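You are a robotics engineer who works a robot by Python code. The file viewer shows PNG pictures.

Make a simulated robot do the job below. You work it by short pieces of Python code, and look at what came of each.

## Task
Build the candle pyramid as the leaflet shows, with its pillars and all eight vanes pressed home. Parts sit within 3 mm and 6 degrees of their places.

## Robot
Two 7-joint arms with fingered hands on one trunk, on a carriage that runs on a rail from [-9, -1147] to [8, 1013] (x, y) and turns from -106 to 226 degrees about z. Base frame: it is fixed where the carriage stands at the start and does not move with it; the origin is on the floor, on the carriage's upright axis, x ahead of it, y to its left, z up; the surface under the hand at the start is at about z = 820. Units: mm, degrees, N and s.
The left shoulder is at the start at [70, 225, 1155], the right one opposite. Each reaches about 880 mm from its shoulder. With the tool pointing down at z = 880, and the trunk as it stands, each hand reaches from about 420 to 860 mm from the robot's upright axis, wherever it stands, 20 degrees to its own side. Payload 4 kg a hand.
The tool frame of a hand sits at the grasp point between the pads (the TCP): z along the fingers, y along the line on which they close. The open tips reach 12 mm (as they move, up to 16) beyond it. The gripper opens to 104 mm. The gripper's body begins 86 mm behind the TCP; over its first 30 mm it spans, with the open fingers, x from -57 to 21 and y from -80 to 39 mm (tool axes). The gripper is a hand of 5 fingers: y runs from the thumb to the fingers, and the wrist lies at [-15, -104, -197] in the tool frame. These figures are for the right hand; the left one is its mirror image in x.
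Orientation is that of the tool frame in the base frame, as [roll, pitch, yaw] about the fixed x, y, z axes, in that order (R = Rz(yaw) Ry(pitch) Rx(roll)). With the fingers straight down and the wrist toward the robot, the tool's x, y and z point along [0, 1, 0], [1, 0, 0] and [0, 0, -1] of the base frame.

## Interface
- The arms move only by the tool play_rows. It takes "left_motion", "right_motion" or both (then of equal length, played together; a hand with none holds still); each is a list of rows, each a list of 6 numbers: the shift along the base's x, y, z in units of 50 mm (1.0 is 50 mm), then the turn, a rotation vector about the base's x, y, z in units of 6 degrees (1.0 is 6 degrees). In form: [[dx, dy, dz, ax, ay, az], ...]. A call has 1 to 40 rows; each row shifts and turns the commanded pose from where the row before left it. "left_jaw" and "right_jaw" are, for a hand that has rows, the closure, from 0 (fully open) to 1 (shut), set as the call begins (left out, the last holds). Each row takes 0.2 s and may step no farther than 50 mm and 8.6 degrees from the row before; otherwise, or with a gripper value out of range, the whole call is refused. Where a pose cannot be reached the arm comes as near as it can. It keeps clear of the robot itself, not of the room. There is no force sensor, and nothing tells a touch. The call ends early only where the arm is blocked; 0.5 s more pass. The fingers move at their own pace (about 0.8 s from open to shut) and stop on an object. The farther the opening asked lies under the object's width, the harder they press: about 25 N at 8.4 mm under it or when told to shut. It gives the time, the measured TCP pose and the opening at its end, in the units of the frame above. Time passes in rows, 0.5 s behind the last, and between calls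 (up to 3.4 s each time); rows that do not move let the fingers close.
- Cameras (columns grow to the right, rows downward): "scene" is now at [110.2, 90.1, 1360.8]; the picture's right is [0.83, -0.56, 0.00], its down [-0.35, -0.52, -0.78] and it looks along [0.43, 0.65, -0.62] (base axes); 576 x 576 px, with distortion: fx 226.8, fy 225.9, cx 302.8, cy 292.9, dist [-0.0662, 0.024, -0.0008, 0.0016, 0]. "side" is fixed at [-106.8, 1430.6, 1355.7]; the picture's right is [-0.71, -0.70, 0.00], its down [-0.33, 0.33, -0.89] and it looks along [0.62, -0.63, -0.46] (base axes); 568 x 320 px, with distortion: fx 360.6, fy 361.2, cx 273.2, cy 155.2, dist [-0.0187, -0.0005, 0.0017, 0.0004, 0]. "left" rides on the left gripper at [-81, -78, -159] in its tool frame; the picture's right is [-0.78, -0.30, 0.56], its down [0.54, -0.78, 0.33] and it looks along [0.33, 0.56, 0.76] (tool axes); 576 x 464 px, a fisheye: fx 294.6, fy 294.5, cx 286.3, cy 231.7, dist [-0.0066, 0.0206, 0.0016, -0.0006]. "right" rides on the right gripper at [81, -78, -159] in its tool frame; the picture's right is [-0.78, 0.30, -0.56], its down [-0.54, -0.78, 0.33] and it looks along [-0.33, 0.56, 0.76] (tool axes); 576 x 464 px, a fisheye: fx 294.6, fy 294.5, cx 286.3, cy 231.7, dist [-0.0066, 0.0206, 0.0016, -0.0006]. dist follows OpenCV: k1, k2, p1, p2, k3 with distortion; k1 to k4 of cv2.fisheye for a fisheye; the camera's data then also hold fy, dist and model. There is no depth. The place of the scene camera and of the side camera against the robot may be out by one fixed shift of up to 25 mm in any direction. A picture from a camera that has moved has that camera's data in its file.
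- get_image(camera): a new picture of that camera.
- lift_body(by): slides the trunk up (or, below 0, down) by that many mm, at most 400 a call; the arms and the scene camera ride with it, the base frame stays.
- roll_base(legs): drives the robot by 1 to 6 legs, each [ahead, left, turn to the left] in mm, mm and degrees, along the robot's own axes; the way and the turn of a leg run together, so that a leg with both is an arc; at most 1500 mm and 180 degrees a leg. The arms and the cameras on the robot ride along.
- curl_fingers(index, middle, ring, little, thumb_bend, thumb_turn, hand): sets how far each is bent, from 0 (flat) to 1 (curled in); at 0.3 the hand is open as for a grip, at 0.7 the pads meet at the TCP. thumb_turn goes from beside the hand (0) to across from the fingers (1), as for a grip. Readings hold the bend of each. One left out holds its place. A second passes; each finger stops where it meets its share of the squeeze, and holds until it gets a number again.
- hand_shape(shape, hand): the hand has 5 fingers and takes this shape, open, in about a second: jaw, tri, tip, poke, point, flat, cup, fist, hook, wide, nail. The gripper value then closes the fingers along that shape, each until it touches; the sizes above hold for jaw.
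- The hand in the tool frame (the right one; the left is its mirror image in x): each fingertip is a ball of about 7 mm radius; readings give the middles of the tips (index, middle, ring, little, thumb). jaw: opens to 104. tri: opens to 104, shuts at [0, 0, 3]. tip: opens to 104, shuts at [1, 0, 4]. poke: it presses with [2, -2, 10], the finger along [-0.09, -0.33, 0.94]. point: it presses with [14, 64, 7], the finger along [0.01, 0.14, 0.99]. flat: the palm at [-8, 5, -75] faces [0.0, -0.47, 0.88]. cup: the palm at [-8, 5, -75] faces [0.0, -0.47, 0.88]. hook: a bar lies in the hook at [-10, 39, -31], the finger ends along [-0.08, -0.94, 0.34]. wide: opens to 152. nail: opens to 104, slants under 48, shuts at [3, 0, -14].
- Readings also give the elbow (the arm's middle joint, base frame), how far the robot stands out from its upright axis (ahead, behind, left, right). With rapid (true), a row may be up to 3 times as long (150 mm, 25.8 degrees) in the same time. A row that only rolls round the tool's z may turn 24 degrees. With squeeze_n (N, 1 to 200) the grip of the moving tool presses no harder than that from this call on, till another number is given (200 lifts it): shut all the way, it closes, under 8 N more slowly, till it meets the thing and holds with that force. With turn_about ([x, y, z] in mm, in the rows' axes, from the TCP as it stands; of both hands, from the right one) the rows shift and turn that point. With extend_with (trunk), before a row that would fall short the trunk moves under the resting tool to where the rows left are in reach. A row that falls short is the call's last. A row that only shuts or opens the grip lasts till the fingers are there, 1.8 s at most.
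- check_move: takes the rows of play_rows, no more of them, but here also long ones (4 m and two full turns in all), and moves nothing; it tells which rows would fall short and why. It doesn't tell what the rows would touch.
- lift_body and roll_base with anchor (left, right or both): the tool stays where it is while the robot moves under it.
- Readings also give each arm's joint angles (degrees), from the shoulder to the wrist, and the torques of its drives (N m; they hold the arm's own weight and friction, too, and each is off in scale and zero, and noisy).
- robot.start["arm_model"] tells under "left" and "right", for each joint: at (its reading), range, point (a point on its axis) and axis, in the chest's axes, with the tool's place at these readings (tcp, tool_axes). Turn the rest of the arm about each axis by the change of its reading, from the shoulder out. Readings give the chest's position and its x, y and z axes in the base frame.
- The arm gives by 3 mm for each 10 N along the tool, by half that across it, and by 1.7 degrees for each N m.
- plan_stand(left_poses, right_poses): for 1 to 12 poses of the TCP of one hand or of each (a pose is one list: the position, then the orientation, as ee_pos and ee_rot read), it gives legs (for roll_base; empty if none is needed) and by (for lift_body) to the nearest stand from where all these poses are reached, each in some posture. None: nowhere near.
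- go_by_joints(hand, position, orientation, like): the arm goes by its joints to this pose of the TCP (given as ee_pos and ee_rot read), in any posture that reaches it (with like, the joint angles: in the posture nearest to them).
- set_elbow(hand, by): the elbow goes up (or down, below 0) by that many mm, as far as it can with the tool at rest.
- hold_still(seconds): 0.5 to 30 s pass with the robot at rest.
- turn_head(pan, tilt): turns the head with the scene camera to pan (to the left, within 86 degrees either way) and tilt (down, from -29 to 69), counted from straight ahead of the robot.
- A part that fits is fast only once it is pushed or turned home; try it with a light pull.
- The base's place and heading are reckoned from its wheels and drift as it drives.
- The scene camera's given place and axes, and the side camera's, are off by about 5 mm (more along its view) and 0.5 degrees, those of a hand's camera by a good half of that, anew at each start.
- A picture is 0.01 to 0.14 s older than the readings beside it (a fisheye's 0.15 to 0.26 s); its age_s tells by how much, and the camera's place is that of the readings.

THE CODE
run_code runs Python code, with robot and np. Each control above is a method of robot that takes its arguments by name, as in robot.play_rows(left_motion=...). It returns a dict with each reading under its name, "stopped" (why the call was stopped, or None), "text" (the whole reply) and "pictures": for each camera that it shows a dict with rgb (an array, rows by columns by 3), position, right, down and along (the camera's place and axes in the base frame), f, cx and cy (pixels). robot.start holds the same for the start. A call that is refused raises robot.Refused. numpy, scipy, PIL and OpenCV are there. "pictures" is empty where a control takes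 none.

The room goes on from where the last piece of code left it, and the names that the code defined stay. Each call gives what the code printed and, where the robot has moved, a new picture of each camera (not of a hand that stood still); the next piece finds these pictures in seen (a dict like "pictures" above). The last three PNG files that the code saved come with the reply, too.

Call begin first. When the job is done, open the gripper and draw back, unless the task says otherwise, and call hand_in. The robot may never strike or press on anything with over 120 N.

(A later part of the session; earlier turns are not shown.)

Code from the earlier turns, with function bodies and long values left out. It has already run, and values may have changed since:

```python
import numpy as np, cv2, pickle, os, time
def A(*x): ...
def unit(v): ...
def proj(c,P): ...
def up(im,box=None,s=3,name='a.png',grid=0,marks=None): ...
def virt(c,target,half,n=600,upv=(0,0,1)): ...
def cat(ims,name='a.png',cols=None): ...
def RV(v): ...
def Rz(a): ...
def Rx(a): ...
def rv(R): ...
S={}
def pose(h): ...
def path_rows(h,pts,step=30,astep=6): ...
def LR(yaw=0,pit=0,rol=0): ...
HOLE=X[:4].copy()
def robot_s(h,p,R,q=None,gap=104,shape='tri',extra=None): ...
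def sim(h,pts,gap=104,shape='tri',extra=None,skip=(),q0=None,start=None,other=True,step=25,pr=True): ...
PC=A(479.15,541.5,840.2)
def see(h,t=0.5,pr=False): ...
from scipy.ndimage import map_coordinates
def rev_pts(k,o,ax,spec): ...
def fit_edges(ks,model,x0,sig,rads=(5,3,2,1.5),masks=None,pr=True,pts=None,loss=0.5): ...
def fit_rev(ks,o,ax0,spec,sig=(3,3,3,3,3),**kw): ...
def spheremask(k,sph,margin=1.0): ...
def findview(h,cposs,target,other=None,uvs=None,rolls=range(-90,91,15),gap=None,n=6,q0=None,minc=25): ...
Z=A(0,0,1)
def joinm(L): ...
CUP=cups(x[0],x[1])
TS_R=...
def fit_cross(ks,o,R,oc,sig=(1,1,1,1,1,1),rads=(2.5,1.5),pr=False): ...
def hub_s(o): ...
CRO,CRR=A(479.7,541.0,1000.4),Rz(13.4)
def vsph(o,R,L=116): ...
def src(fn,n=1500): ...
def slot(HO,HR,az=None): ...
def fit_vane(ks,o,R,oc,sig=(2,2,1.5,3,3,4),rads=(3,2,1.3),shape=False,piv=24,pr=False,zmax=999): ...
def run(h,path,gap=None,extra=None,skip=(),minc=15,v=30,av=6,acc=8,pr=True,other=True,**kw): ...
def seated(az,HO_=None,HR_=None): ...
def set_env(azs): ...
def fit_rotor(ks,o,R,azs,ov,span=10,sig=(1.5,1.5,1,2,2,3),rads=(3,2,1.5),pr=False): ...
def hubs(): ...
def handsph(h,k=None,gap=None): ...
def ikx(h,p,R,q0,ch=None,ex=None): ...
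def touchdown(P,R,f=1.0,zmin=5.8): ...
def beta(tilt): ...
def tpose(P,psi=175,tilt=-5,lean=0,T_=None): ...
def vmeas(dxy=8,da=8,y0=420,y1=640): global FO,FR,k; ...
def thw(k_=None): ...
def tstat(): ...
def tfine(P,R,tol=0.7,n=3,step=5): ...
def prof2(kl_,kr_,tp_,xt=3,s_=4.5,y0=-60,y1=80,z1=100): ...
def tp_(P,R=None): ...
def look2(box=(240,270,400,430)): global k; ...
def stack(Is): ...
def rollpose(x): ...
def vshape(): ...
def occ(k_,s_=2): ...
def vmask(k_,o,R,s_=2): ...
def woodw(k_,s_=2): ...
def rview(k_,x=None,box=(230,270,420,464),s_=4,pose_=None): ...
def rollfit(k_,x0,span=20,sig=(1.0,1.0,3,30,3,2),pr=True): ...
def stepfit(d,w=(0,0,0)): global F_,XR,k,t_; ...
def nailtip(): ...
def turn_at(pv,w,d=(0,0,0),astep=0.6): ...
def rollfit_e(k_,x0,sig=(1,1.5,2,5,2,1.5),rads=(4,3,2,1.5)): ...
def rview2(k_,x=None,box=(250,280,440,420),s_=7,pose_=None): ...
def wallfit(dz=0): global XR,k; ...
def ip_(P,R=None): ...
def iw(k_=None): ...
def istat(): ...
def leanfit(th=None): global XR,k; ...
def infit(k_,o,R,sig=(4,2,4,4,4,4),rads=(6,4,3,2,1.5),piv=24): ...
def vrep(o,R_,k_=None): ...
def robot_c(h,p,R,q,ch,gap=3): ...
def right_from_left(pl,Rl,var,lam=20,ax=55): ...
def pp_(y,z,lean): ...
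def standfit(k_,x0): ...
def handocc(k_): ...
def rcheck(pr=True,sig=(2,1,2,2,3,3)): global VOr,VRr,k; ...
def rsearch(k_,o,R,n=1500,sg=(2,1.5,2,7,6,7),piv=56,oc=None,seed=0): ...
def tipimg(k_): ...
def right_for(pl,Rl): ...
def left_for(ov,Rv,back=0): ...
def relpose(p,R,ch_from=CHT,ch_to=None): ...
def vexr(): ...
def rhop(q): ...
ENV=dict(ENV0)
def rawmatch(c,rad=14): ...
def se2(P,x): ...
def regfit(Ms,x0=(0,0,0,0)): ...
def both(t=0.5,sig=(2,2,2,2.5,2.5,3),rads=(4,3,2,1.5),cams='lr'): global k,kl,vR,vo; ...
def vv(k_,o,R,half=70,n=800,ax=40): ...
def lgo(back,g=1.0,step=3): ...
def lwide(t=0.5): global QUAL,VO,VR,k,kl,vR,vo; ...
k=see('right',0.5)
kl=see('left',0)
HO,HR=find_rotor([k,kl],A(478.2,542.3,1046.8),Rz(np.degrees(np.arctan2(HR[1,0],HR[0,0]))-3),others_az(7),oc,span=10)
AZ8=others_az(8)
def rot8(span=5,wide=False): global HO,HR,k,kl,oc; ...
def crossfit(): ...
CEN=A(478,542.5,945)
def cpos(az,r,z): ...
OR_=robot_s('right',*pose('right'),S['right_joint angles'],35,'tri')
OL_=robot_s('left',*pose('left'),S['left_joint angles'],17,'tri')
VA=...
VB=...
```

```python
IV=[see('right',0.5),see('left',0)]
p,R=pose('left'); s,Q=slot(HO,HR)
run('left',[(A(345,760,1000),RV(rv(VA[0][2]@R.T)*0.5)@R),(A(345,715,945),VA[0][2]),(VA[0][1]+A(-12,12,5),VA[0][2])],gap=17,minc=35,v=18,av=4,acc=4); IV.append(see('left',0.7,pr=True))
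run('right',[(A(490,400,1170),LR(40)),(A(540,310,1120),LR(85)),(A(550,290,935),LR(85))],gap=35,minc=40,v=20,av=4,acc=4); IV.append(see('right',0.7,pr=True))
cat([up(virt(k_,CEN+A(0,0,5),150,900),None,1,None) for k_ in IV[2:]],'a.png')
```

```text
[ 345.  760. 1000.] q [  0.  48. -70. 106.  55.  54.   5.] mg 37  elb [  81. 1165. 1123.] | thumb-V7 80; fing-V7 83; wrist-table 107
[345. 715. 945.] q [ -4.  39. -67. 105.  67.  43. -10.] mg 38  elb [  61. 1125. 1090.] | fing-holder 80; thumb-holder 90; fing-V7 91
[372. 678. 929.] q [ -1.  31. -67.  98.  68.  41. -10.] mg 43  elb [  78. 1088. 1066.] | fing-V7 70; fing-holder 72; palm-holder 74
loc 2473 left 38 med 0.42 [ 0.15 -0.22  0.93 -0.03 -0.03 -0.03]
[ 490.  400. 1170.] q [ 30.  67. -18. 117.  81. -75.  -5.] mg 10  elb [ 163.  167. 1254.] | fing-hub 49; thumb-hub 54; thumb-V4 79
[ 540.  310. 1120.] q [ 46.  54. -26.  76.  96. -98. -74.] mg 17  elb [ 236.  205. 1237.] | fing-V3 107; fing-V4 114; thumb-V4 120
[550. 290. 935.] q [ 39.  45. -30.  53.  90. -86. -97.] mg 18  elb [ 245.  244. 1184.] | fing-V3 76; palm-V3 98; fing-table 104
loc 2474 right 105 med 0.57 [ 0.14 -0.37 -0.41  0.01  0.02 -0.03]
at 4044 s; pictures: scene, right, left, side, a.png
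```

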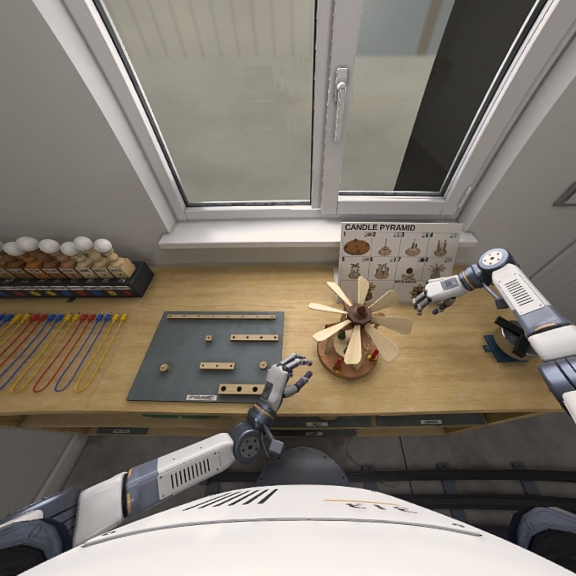

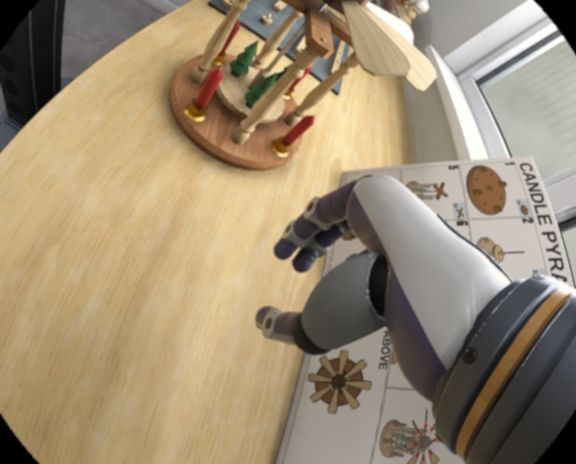

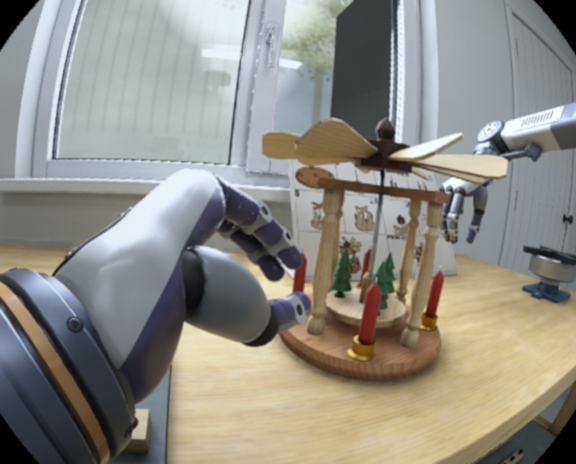

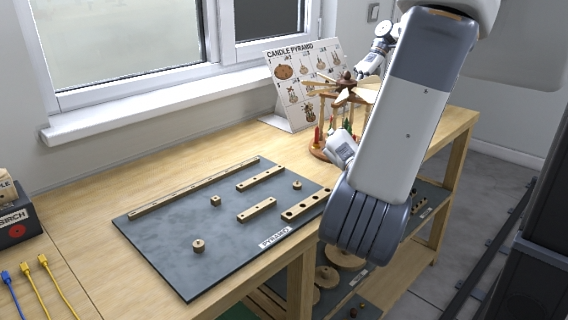

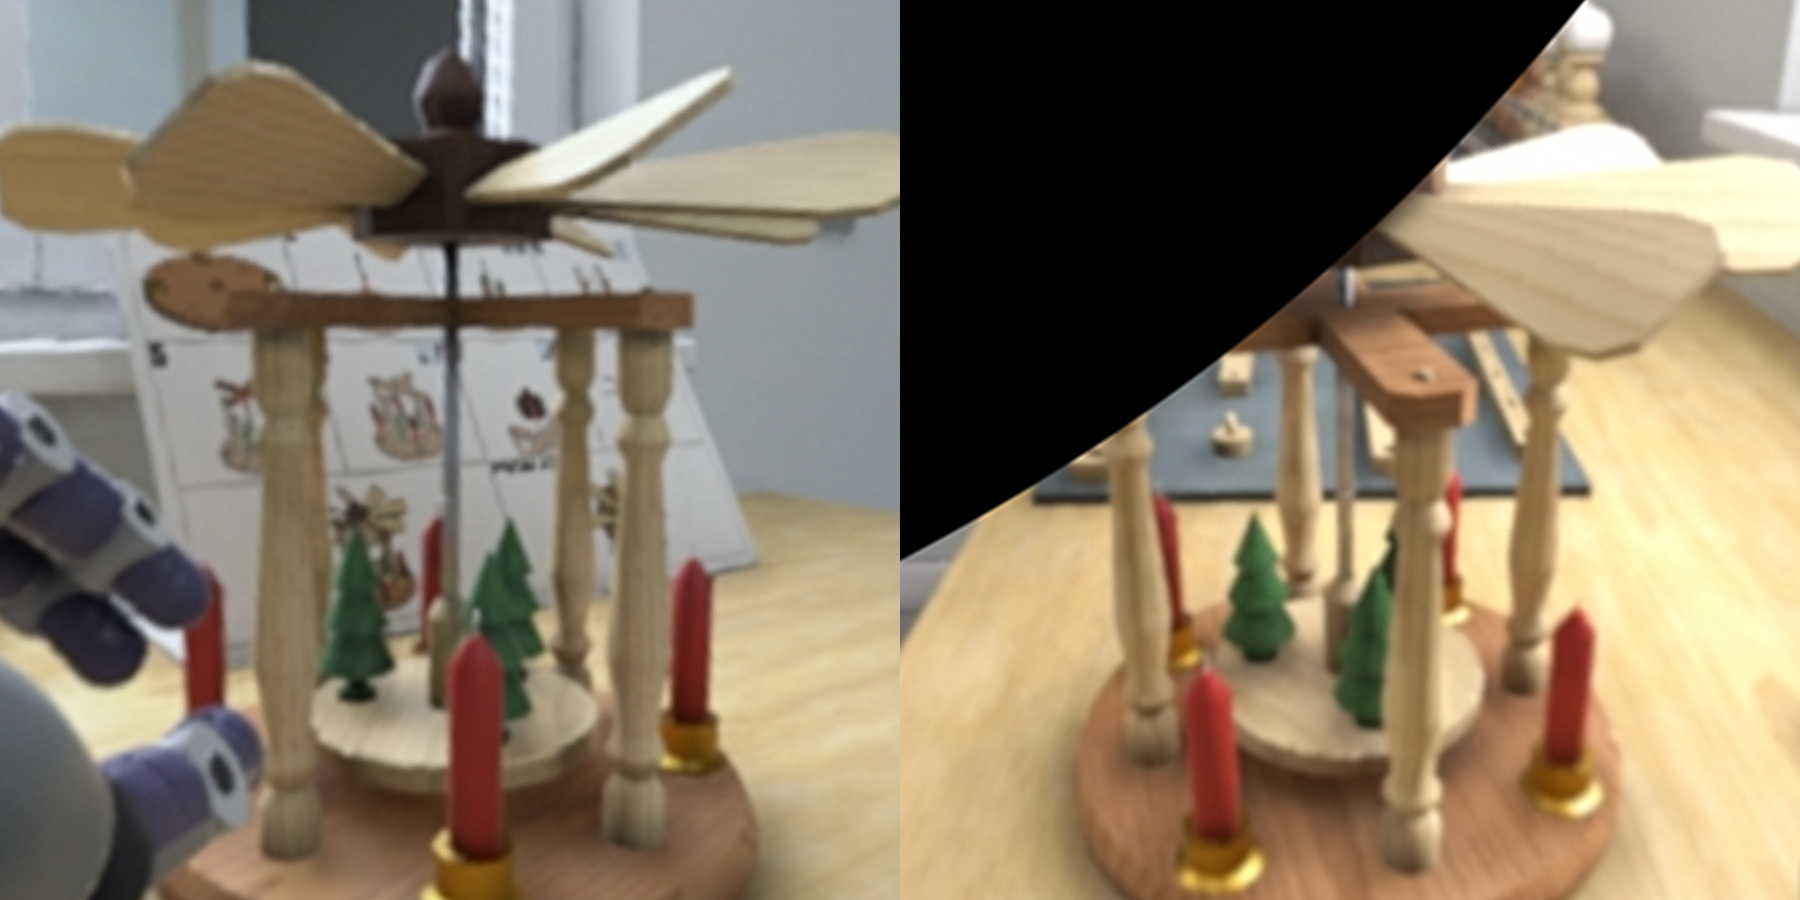

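```python
run('right',[(A(545,325,945),Rx(24)@LR(85))],gap=35,minc=40,v=15,av=3,acc=4); IV[3]=see('right',0.7,pr=True)
run('left',[(A(380,780,960),VA[0][2]),(A(500,790,950),RV(rv(VB[0][2]@VA[0][2].T)*0.7)@VA[0][2]),(VB[0][1]+A(0,15,10),VB[0][2])],gap=17,minc=35,v=18,av=4,acc=4); IV.append(see('left',0.7,pr=True))
cat([up(virt(k_,CEN+A(0,0,5),150,900),None,1,None) for k_ in IV[3:]],'a.png')
```

```text
[545. 325. 945.] q [  42.   38.  -22.   33.  101.  -98. -109.] mg 17  elb [ 270.  273. 1175.] | fing-V3 71; palm-V3 97; thumb-table 105
loc 2475 right 68 med 0.58 [ 0.34 -0.32 -0.16  0.01  0.04 -0.05]
[380. 780. 960.] q [ -1.  48. -64. 107.  68.  42.  -0.] mg 37  elb [  76. 1168. 1126.] | fing-peg 73; fing-holder 74; fing-V7 75
[500. 790. 950.] q [ 41.  48. -88.  84.  29.  37.  35.] mg 40  elb [ 232. 1167. 1184.] | thumb-peg 69; fing-peg 77; wrist-holder 79
[568. 729. 929.] q [ 55.  31. -99.  63.  16.  42.  44.] mg 48  elb [ 319. 1085. 1192.] | fing-V0 72; thumb-tray 82; thumb-table 89
loc 2476 left 50 med 0.61 [ 0.37 -0.04  0.13 -0.01 -0.01  0.03]
at 4053 s; pictures: scene, right, left, side, a.png
```

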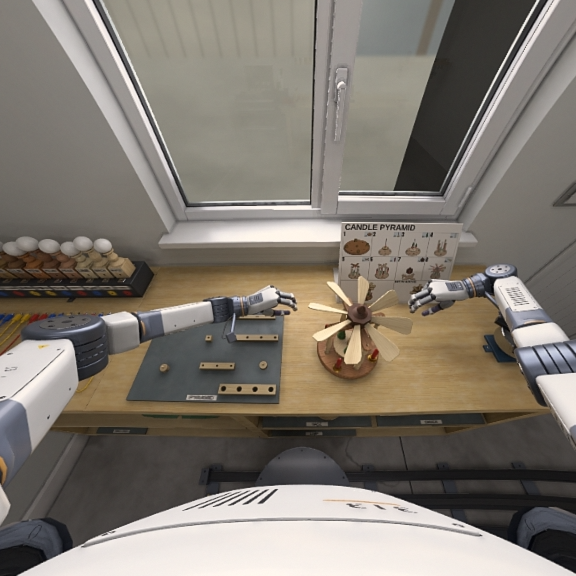

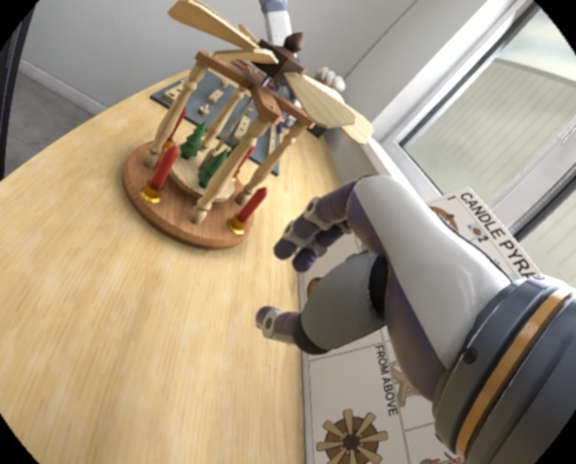

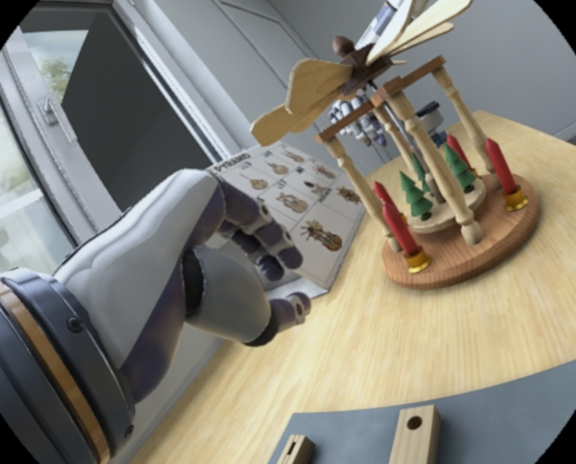

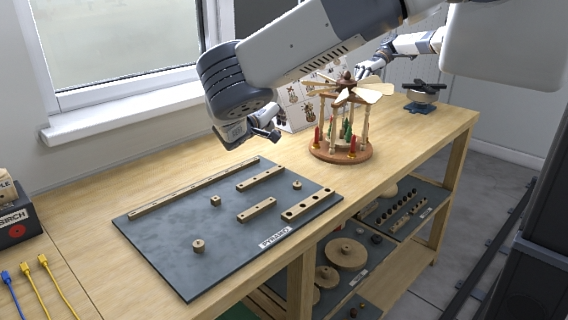

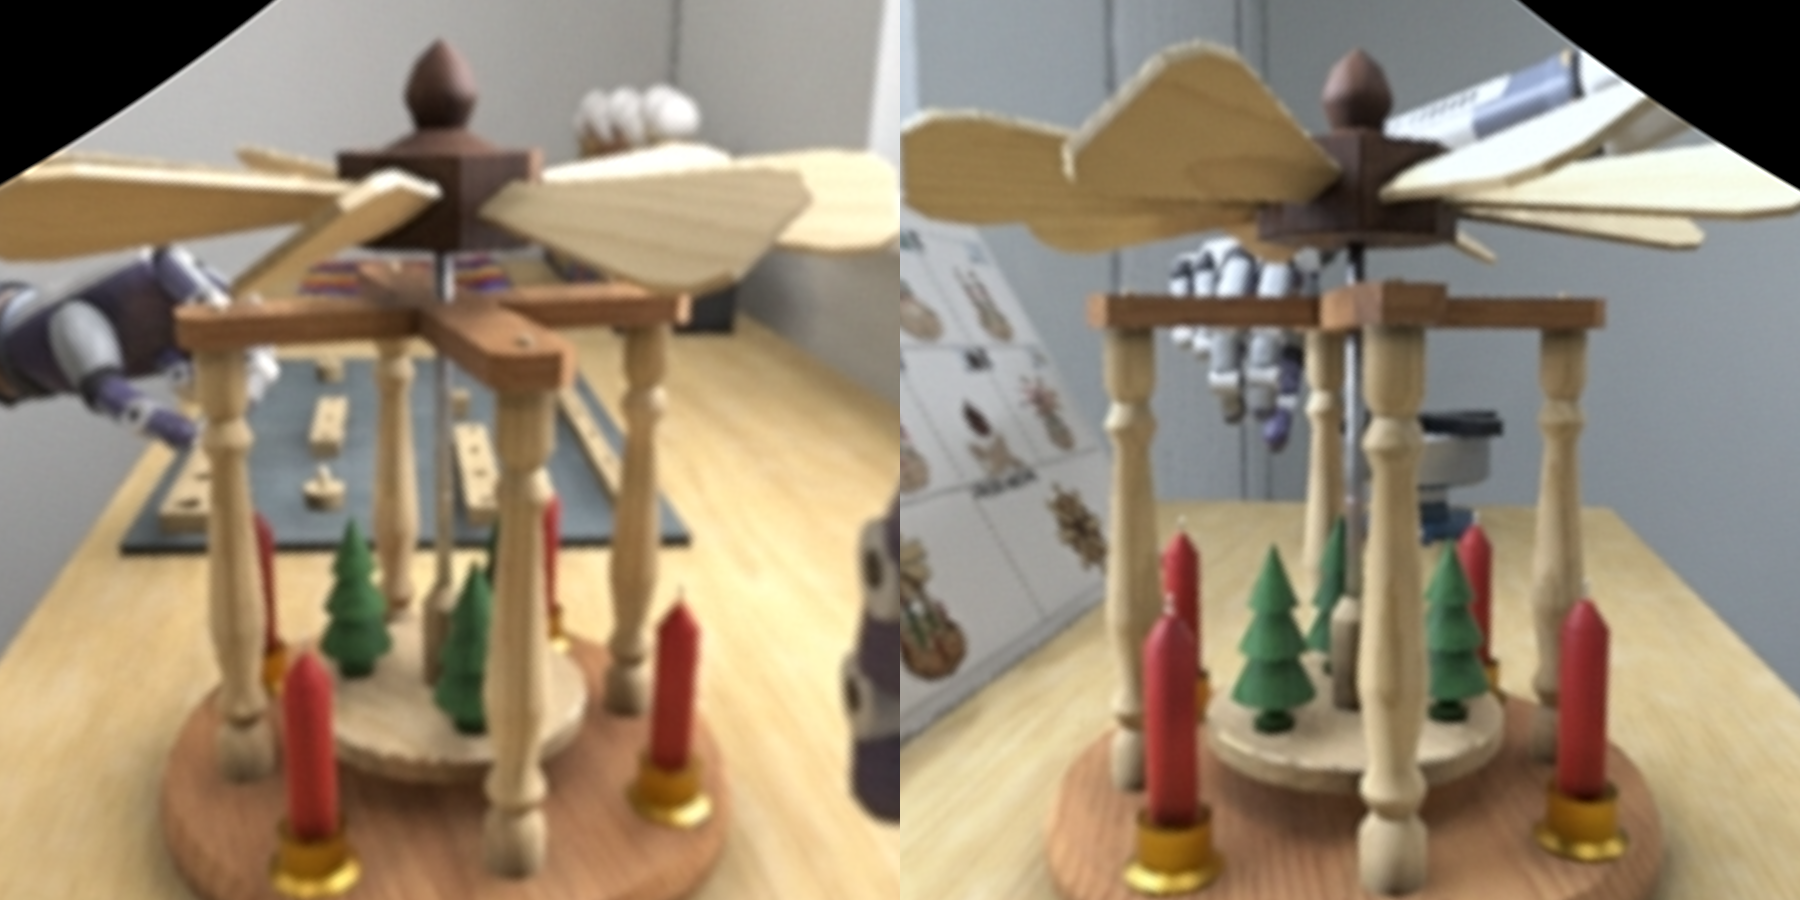

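```python
KS=IV[2:]
def hocc(k_): return handsph(k_['cam'],k_)
def colsph(o,L,r,n=None): n=n or int(L/r)+1; return np.c_[np.tile(o,(n,1))+np.outer(np.linspace(0,L,n),A(0,0,1)),np.full(n,r)]
HOLE_=A(HOLE); CUP_=A(CUP)
def frm(P,x): return (np.asarray(P)-PC)@Rz(x[2]).T+PC+A(x[0],x[1],0)
XF=A(-1.2,1.2,0)
def occs(skip=()):
    L=[colsph(frm(h_,XF)+A(0,0,6),138,9) for j,h_ in enumerate(HOLE_) if 'P%d'%j not in skip]+[colsph(frm(c_,XF)+A(0,0,-4),58,8) for j,c_ in enumerate(CUP_) if 'C%d'%j not in skip]
    L+=[colsph(t_+A(0,0,14),36,10) for j,t_ in enumerate(TRS) if 'T%d'%j not in skip]
    if 'V' not in skip: L+=[vsph(*seated(a),104) for a in AZ8]
    return np.vstack(L)
TRS=[]
def mk(skip=()): return [spheremask(k_,np.vstack([hocc(k_),occs(skip)]),0.5) for k_ in KS]
PIL=[]; 
for j,h_ in enumerate(HOLE_):
    o_,a_=fit_rev(KS,frm(h_,XF),A(0,0,1),[('s',4,13,8.8,8.8,4),('s',44,52,8.0,9,3),('s',62,105,8.8,5.9,10),('s',135,148,8,8,5)],sig=(2,2,0.01,1.5,1.5),masks=mk(('P%d'%j,)),pr=False,rads=(3,2,1.5))
    PIL.append((o_,a_)); print('pillar',j,np.round(o_,1),'top',np.round(o_+a_*150,1),'lean',np.round(a_[:2]*57.3,1))
PCn=np.mean([o_ for o_,a_ in PIL],0); print('feet centre',np.round(PCn,2),'tops centre',np.round(np.mean([o_+a_*150 for o_,a_ in PIL],0),2))
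d0=HOLE_-HOLE_.mean(0); d1=A([o_ for o_,a_ in PIL])-PCn; XF=A(*(PCn-PC)[:2],np.degrees(np.arctan2(np.cross(d0[:,:2],d1[:,:2]).sum(),(d0[:,:2]*d1[:,:2]).sum()))); print('plate shift/yaw',np.round(XF,2))
x=fit_edges(KS,lambda k_,x:joinm([rev_pts(k_,frm(c_,x),Z,[('s',-10,-2,10,10,4)]) for c_ in CUP_]+[rev_pts(k_,frm(PC,x),Z,[('s',-9,-3,100,100,3)])][:0]),XF,[2,2,1],rads=(3,2,1.5),masks=mk(('C0','C1','C2','C3'))); print('cups centre',np.round(frm(PC,x),2))
o_,R_=fit_cross([dict(k_,cam='right') for k_ in KS],A(PCn[0],PCn[1],1000.4),Rz(XF[2])@CRR,np.vstack([hocc(k_) for k_ in KS]+[vsph(*seated(a),104) for a in AZ8]),sig=(2,2,1,1,1,1),rads=(3,2,1.5),pr=True); CRN=o_; print('cross',np.round(o_,2),np.round(rv(R_@(Rz(XF[2])@CRR).T),1))
o_,a_=fit_rev(KS,A(PCn[0],PCn[1],863.3),unit(A(-2,1,185)),[('s',48,122,2.5,2.5,20),('s',141,152,2.5,2.5,5),('s',4,28,7.6,7.6,5),('s',-6,-2,50,50,3)],sig=(1.5,1.5,0.01,1,1),masks=mk(),rads=(2.5,1.5,1.2)); SHN=(o_,a_)
print('shaft at disc',np.round(o_,2),'at cross',np.round(o_+a_*132,2),'at top',np.round(o_+a_*170.6,2),'lean',np.round(a_[:2]*57.3,2))
ovh=np.vstack([hocc(k_) for k_ in KS]); HO,HR=fit_rotor(KS,HO,HR,AZ8,ovh,span=3,pr=True); print(hubs(),'| off plate centre',np.round((HO-PCn)[:2],2))
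```

```text
pillar 0 [547.2 560.4 840.3] top [546.9 560.  990.3] lean [-0.1 -0.1]
pillar 1 [493.9 472.4 840.3] top [494.  472.7 990.3] lean [0.  0.1]
pillar 2 [407.2 525.8 840.1] top [407.  525.1 990.1] lean [-0.1 -0.3]
pillar 3 [460.5 612.2 840.1] top [460.5 611.9 990.1] lean [-0.  -0.1]
feet centre [477.2  542.72 840.17] tops centre [477.11 542.42 990.17]
plate shift/yaw [-1.95  1.22  0.47]
fit [-2.59  1.64  0.29] sd [0.13 0.27 0.11] n 66 med 0.18
cups centre [476.56 543.14 840.2 ]
fit [-0.7   1.86 -0.1  -0.57 -0.18 -0.77] sd [0.27 0.71 0.07 0.09 0.08 0.29] n 313 med 0.27
cross [ 476.5   544.58 1000.3 ] [-0.6 -0.2 -0.8]
fit [476.49 543.17 863.3    0.39  -0.38] sd [0.18 0.35 0.01 0.11 0.21] n 141 med 0.33
shaft at disc [476.49 543.17 863.3 ] at cross [475.96 543.01 995.3 ] at top [ 475.81  542.96 1033.9 ] lean [-0.23 -0.07]
fit [ 0.49 -0.64 -0.2   0.   -0.05 -0.51] sd [0.09 0.14 0.04 0.03 0.03 0.05] n 937 med 0.31
hub [ 475.8  543.6 1046.2] tilt [-0.4  0.5] face 118.9 | off plate centre [-1.4   0.86]
at 4053 s; pictures: none, as the robot has not moved
```

```python
KA=IV
for j,a in enumerate(AZ8):
    o0,Q=seated(a); oth=np.vstack([vsph(*seated(b),104)+A(0,0,0,1) for b in AZ8 if b!=a]+[hub_s(HO)]+[hocc(k_) for k_ in KA])
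    o1,R1=fit_vane(KA,o0,Q,oth,sig=(.7,.7,2,2,2,3),piv=104,zmax=100,rads=(3,2,1.3))
    print('vane az %.0f'%np.degrees(np.arctan2(-Q[1,2],-Q[0,2])),'shoulder off',np.round(Q.T@(o1+R1[:,2]*104-o0-Q[:,2]*104),1),'end off',np.round(Q.T@(o1-o0),1),'ang',np.round(rv(Q.T@R1),1))
XF=A(-2.25,1.4,0.4)
for j,c_ in enumerate(CUP_):
    c0_=frm(c_,XF); o_,a_=fit_rev(KS,c0_+A(0,0,-9),A(0,0,1),[('s',14,60,6.6,6.6,12),('s',63,69,6,2.6,4)],sig=(1,1,2,2.5,2.5),masks=mk(('C%d'%j,)),pr=False,rads=(3,2,1.5))
    print('candle',j,'foot off',np.round(o_-c0_,1),'lean',np.round(a_[:2]*57.3,1))
c_=[]
for a in np.arange(0,120,2.):
    T3=[SHN[0]+Rz(a+120*i)@A(33,0,-4.5) for i in range(3)]
    sc=0
    for k_ in KS:
        I=np.asarray(k_['rgb']).astype(float); G=I[...,1]-(I[...,0]+I[...,2])/2
        for t_ in T3:
            U=proj(k_,t_+np.outer([25,35,45,55],A(0,0,1))); sc+=np.clip(map_coordinates(G,[U[:,1],U[:,0]],order=1),0,25).sum()
    c_.append((sc,a))
a=max(c_)[1]; TRS=[SHN[0]+Rz(a+120*i)@A(33,0,-4.5) for i in range(3)]; TF=[]
for j,t_ in enumerate(TRS):
    o_,a_=fit_rev(KS,t_,A(0,0,1),TS_R[:4],sig=(2,2,2,3,3),masks=mk(('T%d'%j,)),pr=False,rads=(3,2,1.5)); TF.append((o_,a_))
    d_=o_-SHN[0]; print('tree',j,'r %.1f az %.1f dz %.1f'%(np.hypot(*d_[:2]),np.degrees(np.arctan2(d_[1],d_[0])),d_[2]),'lean',np.round(a_[:2]*57.3,1))
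ims=[]
for k_ in (KS[0],KS[2]):
    v=virt(k_,A(477,543,885),95,900); ims.append(up(v,None,1,None,marks=proj(v,np.vstack([rev_pts(k_,o_,a_,TS_R[:4])[0] for o_,a_ in TF]))))
cat(ims,'a.png')
```

```text
vane az 74 shoulder off [ 0.1 -0.8 -0.2] end off [-0.1  0.3 -0.2] ang [0.6 0.1 0.1]
vane az 29 shoulder off [-0.2  0.5  0.2] end off [0.4 0.4 0.2] ang [-0.  -0.4  0.3]
vane az -16 shoulder off [-0.2 -0.3  1. ] end off [-0.9 -0.4  1. ] ang [-0.1  0.4 -1. ]
vane az -61 shoulder off [-0.4  0.2  1.9] end off [-0.  -1.1  1.9] ang [-0.7 -0.2  1.1]
vane az -106 shoulder off [-0.1  0.1  0.5] end off [1.3 0.1 0.5] ang [-0.  -0.8 -0.5]
vane az -151 shoulder off [0.7 0.4 0.2] end off [-0.8 -0.1  0.2] ang [-0.3  0.8 -0.7]
vane az 164 shoulder off [ 0.3  0.3 -0.4] end off [ 0.1  0.2 -0.4] ang [-0.1  0.1 -0.4]
vane az 119 shoulder off [-0.6 -0.   0.1] end off [-0.7 -0.2  0.1] ang [-0.1  0.1  0.3]
candle 0 foot off [  0.2  -0.4 -12.7] lean [ 0.1 -0.2]
candle 1 foot off [  0.   -0.9 -13.4] lean [0.1 0.7]
candle 2 foot off [  0.2  -0.2 -14.2] lean [-0.3 -0.6]
candle 3 foot off [ -0.5   0.5 -15. ] lean [-0.6 -1. ]
tree 0 r 33.3 az 44.3 dz -8.0 lean [-0.2 -0.8]
tree 1 r 32.6 az 166.2 dz -8.0 lean [-0.6  0.5]
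tree 2 r 33.3 az -73.1 dz -6.9 lean [-1.5  0.1]
at 4053 s; pictures: a.png
```

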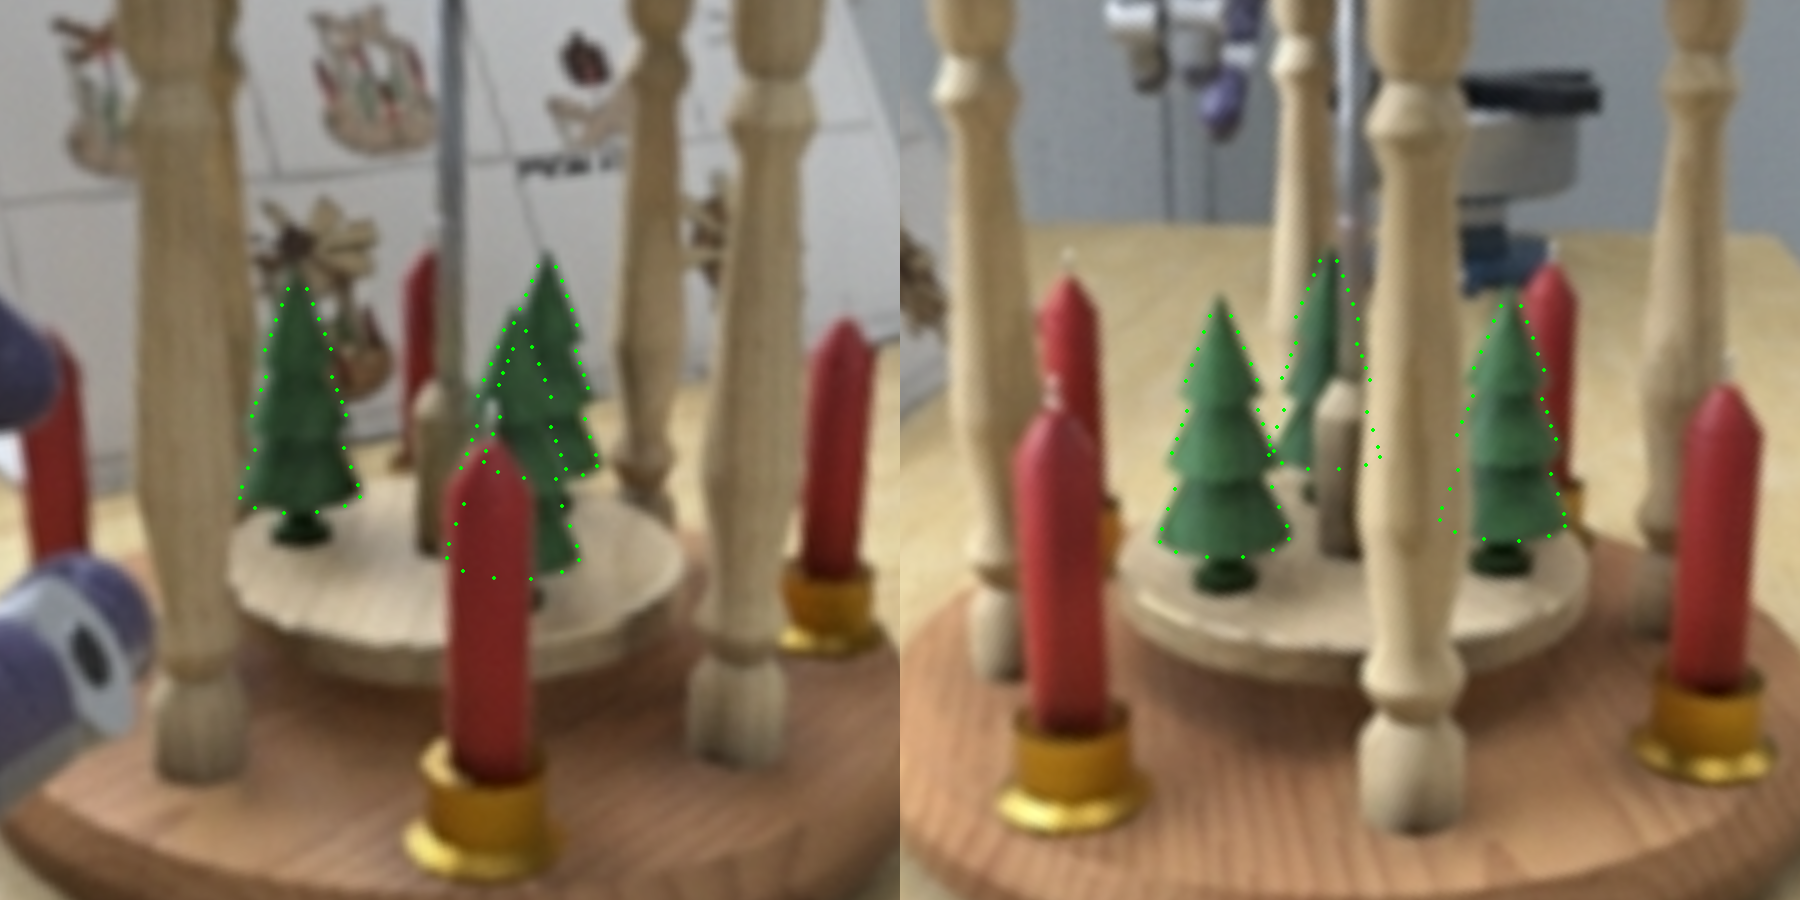

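```python
import inspect
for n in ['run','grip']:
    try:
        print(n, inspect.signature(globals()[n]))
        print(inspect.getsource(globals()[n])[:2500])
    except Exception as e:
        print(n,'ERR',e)
r=robot.hold_still(seconds=0.5)
print(r['text'][:2500])
```

```text
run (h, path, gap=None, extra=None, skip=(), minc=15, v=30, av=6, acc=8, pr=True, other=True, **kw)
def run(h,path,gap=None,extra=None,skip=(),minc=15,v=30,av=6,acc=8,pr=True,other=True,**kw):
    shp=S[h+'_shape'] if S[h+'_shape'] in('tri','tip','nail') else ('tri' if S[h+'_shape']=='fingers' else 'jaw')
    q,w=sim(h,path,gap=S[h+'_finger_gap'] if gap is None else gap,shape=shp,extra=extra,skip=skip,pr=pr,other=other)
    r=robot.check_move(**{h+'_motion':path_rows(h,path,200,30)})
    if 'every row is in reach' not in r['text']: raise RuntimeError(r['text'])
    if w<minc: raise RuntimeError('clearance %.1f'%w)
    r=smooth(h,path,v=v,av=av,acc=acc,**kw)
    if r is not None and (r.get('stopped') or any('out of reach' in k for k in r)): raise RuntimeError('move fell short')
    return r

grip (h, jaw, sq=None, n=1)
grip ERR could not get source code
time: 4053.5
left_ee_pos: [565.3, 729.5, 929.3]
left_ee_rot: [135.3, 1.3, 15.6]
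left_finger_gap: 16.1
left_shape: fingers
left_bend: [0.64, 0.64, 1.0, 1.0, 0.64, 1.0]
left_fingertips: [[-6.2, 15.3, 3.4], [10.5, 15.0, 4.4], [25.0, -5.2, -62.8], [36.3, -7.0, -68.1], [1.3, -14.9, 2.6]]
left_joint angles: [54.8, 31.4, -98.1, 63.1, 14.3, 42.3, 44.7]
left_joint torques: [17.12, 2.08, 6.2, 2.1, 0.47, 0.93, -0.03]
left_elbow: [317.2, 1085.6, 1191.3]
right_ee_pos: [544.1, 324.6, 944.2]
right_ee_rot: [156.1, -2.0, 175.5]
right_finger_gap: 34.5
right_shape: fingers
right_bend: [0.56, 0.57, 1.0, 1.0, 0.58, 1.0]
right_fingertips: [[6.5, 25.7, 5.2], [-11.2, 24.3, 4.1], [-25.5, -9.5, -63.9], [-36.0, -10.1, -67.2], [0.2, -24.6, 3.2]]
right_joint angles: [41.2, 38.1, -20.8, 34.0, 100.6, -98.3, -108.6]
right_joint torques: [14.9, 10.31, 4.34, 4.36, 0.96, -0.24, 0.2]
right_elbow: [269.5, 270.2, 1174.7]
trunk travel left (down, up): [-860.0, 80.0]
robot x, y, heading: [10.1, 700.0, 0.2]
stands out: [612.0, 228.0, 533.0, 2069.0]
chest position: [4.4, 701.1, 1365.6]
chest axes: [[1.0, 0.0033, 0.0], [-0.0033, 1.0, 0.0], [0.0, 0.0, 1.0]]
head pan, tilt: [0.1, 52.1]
at 4054 s; pictures: scene, side
```

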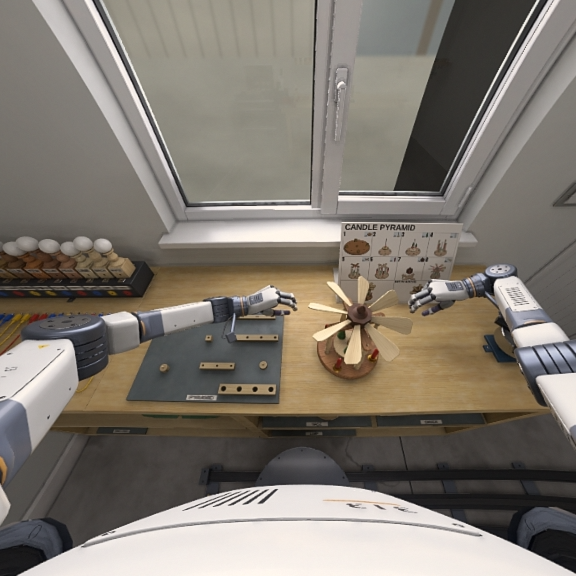

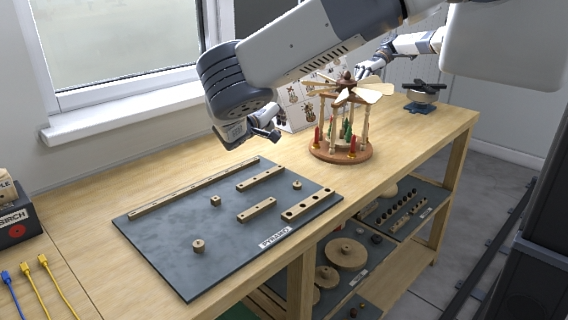

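```python
from scipy.spatial.transform import Rotation as Rot_
RL=Rot_.from_euler('xyz',r['left_ee_rot'],degrees=True).as_matrix()
RR=Rot_.from_euler('xyz',r['right_ee_rot'],degrees=True).as_matrix()
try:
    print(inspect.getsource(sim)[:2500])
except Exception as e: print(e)
print(S['left_ee_pos'],S['right_ee_pos'])
pathL=[(np.array([540.,790,965]),RL),(np.array([500.,850,1030]),RL),(np.array([460.,920,1120]),RL)]
pathR=[(np.array([530.,290,975]),RR),(np.array([510.,255,1040]),RR),(np.array([490.,230,1120]),RR)]
for h,p in (('left',pathL),('right',pathR)):
    q,w=sim(h,p,gap=S[h+'_finger_gap'],shape='tri',pr=True)
    print(h,np.round(q),w)
    print(robot.check_move(**{h+'_motion':path_rows(h,p,200,30)})['text'][:400])
```

```text
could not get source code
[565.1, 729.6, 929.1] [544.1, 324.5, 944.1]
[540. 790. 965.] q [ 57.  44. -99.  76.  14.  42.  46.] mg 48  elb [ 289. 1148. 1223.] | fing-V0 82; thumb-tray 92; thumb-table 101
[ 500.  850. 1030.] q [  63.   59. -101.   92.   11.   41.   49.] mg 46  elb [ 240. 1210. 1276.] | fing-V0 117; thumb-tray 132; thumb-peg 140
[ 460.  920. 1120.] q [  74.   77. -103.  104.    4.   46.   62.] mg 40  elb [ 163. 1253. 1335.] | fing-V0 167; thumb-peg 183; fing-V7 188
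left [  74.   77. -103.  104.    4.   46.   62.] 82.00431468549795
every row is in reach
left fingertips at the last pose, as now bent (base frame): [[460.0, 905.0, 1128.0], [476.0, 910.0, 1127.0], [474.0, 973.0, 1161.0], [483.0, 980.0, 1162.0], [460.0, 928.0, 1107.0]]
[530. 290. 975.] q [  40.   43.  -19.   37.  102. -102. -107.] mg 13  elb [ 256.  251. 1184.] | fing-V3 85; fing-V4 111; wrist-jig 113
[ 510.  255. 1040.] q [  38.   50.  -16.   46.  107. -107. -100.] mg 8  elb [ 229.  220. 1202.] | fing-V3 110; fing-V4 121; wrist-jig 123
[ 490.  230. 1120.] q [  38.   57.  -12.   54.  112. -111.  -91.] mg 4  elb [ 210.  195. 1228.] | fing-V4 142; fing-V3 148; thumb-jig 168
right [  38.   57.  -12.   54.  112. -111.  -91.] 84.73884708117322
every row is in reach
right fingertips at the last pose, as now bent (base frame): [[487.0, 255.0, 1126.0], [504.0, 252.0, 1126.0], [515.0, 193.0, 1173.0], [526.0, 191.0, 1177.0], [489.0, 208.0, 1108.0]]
at 4054 s; pictures: scene, side
```

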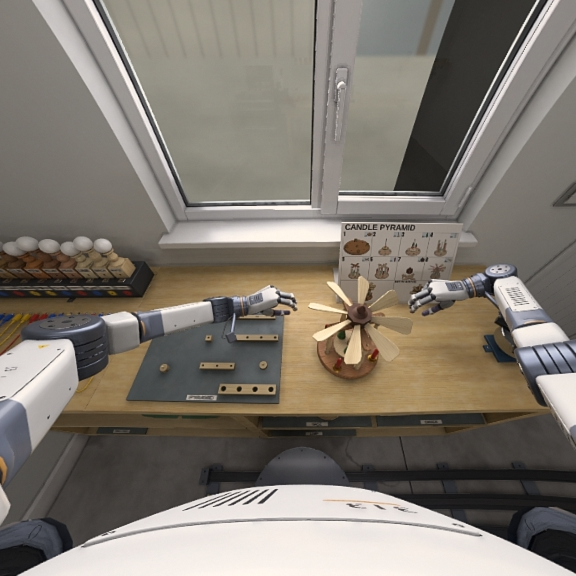

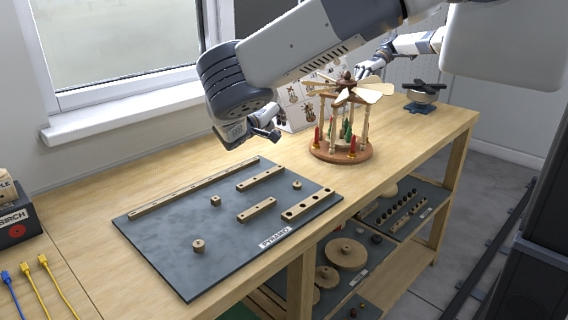

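```python
run('left',pathL,minc=40)
pathR=[(np.array([530.,290,975]),RR),(np.array([510.,255,1040]),RR),(np.array([500.,235,1085]),RR)]
run('right',pathR,minc=40)
print(S['left_ee_pos'],S['right_ee_pos'])
```

```text
[540. 790. 965.] q [ 57.  44. -99.  76.  14.  42.  46.] mg 48  elb [ 289. 1148. 1223.] | fing-V0 82; thumb-tray 92; thumb-table 101
[ 500.  850. 1030.] q [  63.   59. -101.   92.   11.   41.   49.] mg 46  elb [ 240. 1210. 1276.] | fing-V0 117; thumb-tray 132; thumb-peg 140
[ 460.  920. 1120.] q [  74.   77. -103.  104.    4.   46.   62.] mg 40  elb [ 163. 1253. 1335.] | fing-V0 167; thumb-peg 183; fing-V7 188
[530. 290. 975.] q [  40.   43.  -19.   37.  102. -102. -107.] mg 13  elb [ 255.  251. 1183.] | fing-V3 85; fing-V4 111; wrist-jig 113
[ 510.  255. 1040.] q [  38.   50.  -16.   46.  107. -107. -100.] mg 8  elb [ 229.  220. 1201.] | fing-V3 110; fing-V4 121; wrist-jig 123
[ 500.  235. 1085.] q [  39.   54.  -14.   49.  109. -110.  -96.] mg 5  elb [ 221.  205. 1218.] | fing-V4 142; fing-V3 147; thumb-jig 164
[459.1, 918.0, 1118.9] [501.0, 234.5, 1086.1]
at 4059 s; pictures: scene, right, left, side
```

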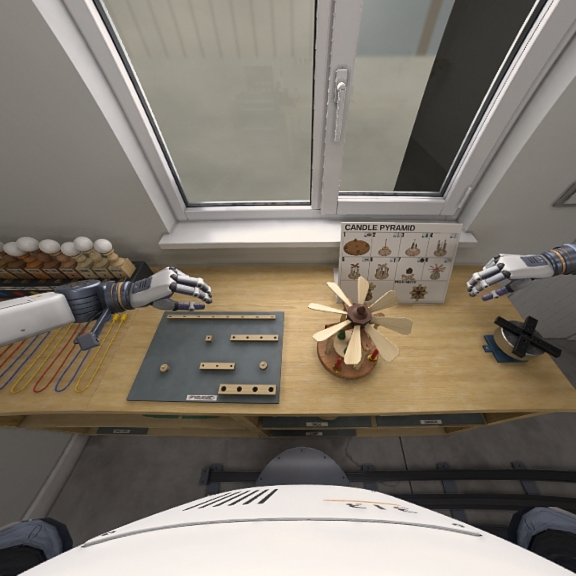

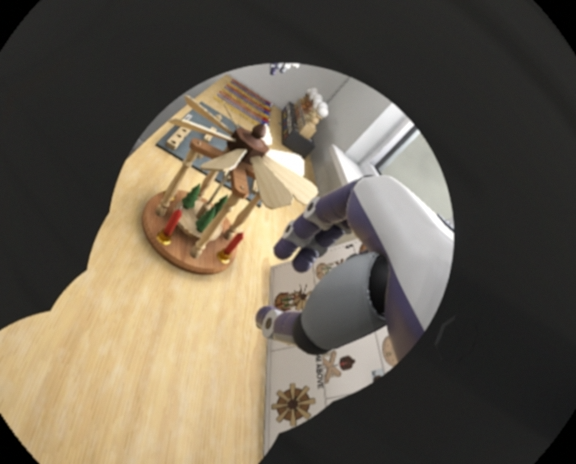

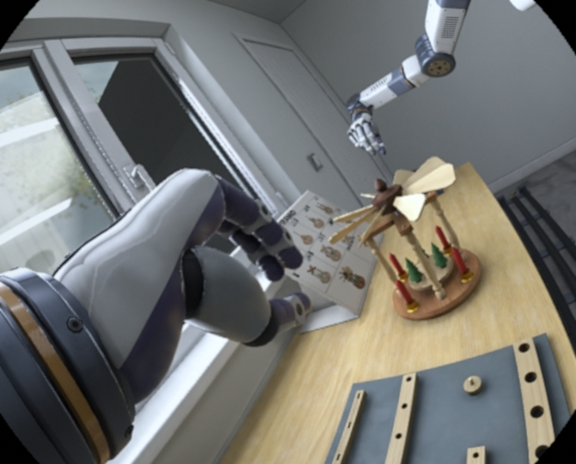

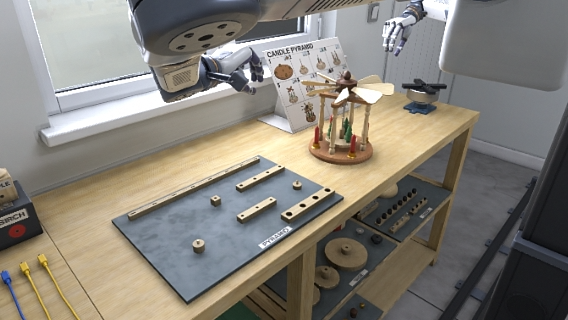

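```python
from PIL import Image
b_side=seen['side']['rgb'].copy(); b_scene=seen['scene']['rgb'].copy()
for h in ('left','right'):
    r=robot.hand_shape(shape='jaw',hand=h)
    print(h,r.get('stopped'),r[h+'_finger_gap'],r[h+'_ee_pos'])
r=robot.hold_still(seconds=5)
def pic(c):
    x=robot.get_image(camera=c)
    return x['pictures'][c]['rgb']
a=pic('side'); s=pic('scene')
A=Image.fromarray(a[50:180,280:410]).resize((780,780),Image.BICUBIC)
B=Image.fromarray(s[265:395,295:425]).resize((780,780),Image.BICUBIC)
o=Image.new('RGB',(1560,780)); o.paste(A,(0,0)); o.paste(B,(780,0)); o.save('final.png')
print(np.abs(a[65:170,300:400].astype(float)-b_side[65:170,300:400]).mean(), np.abs(s[270:385,300:420].astype(float)-b_scene[270:385,300:420]).mean())
```

```text
left None 96.8 [459.1, 918.0, 1118.8]
right None 102.1 [501.1, 234.9, 1085.6]
1.0143492063492063 1.1717874396135266
at 4066 s; pictures: scene, right, left, side, final.png
```

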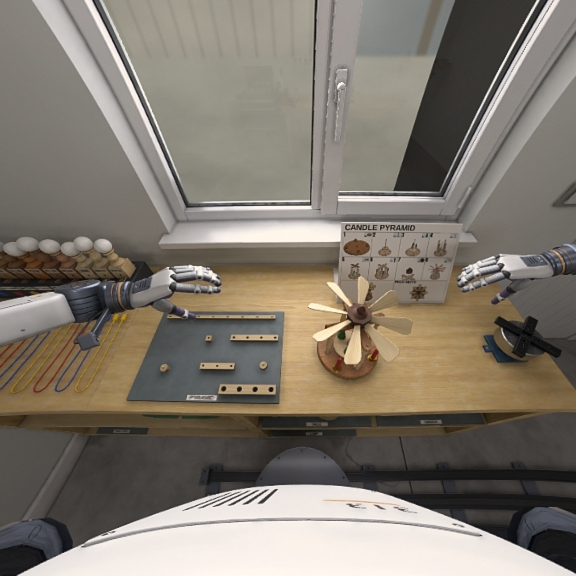

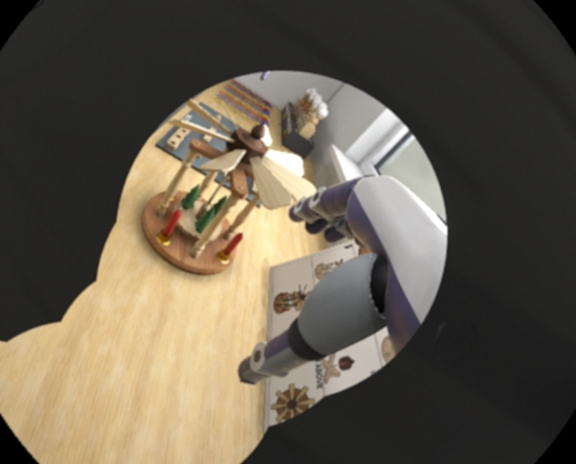

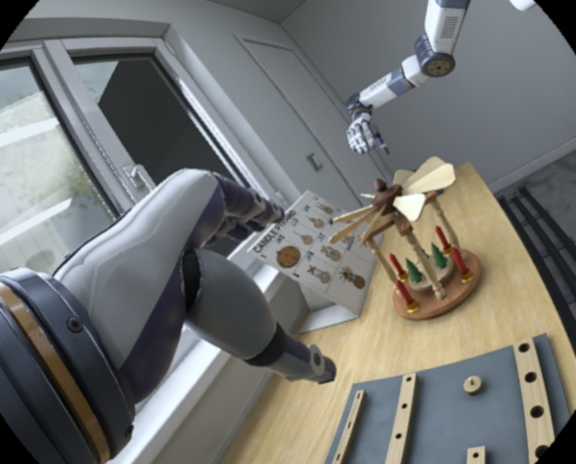

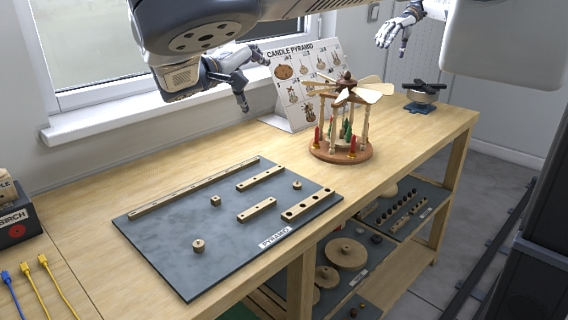

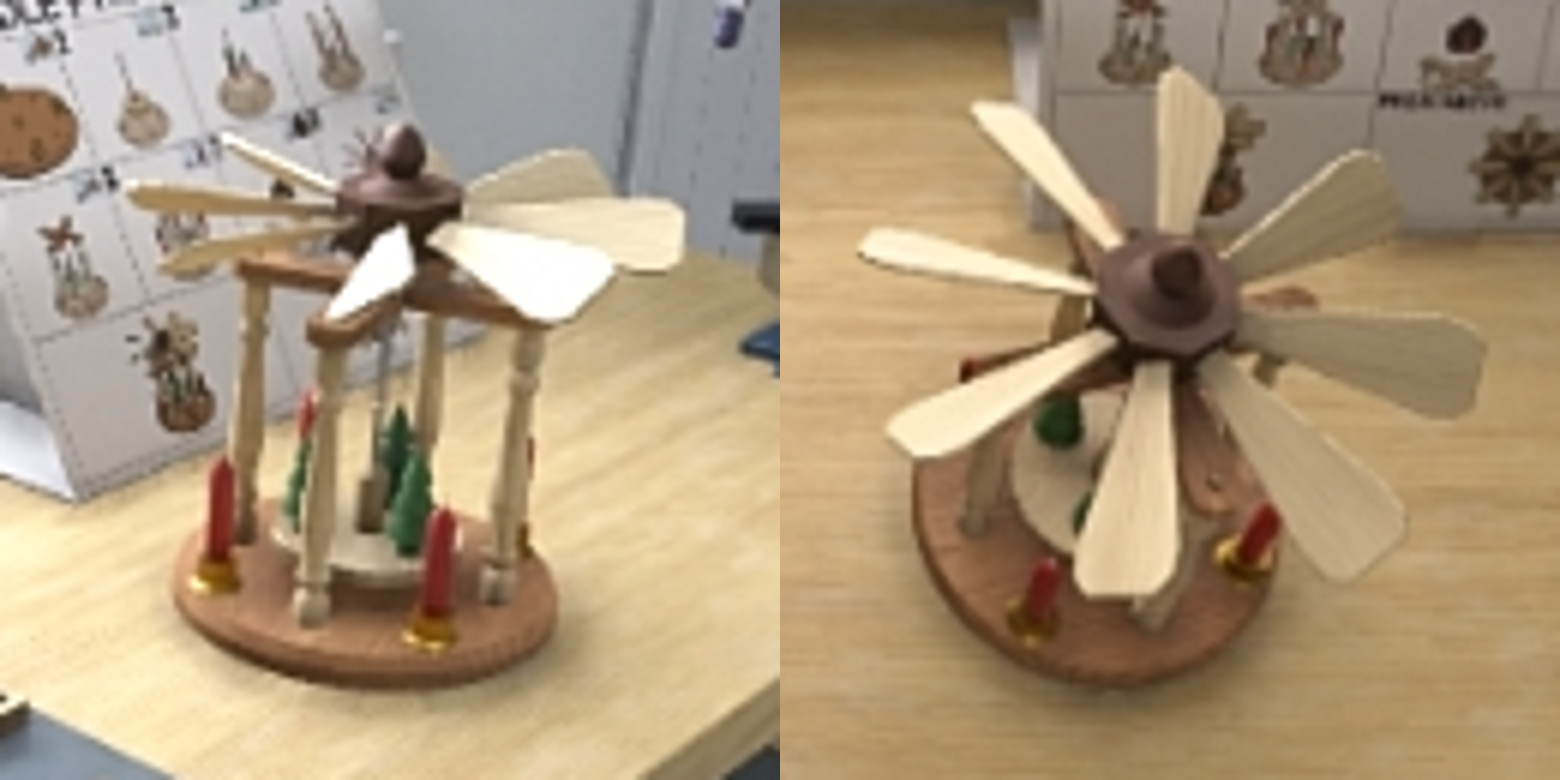

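Request:
hand_in()

```text
Handed in.
```

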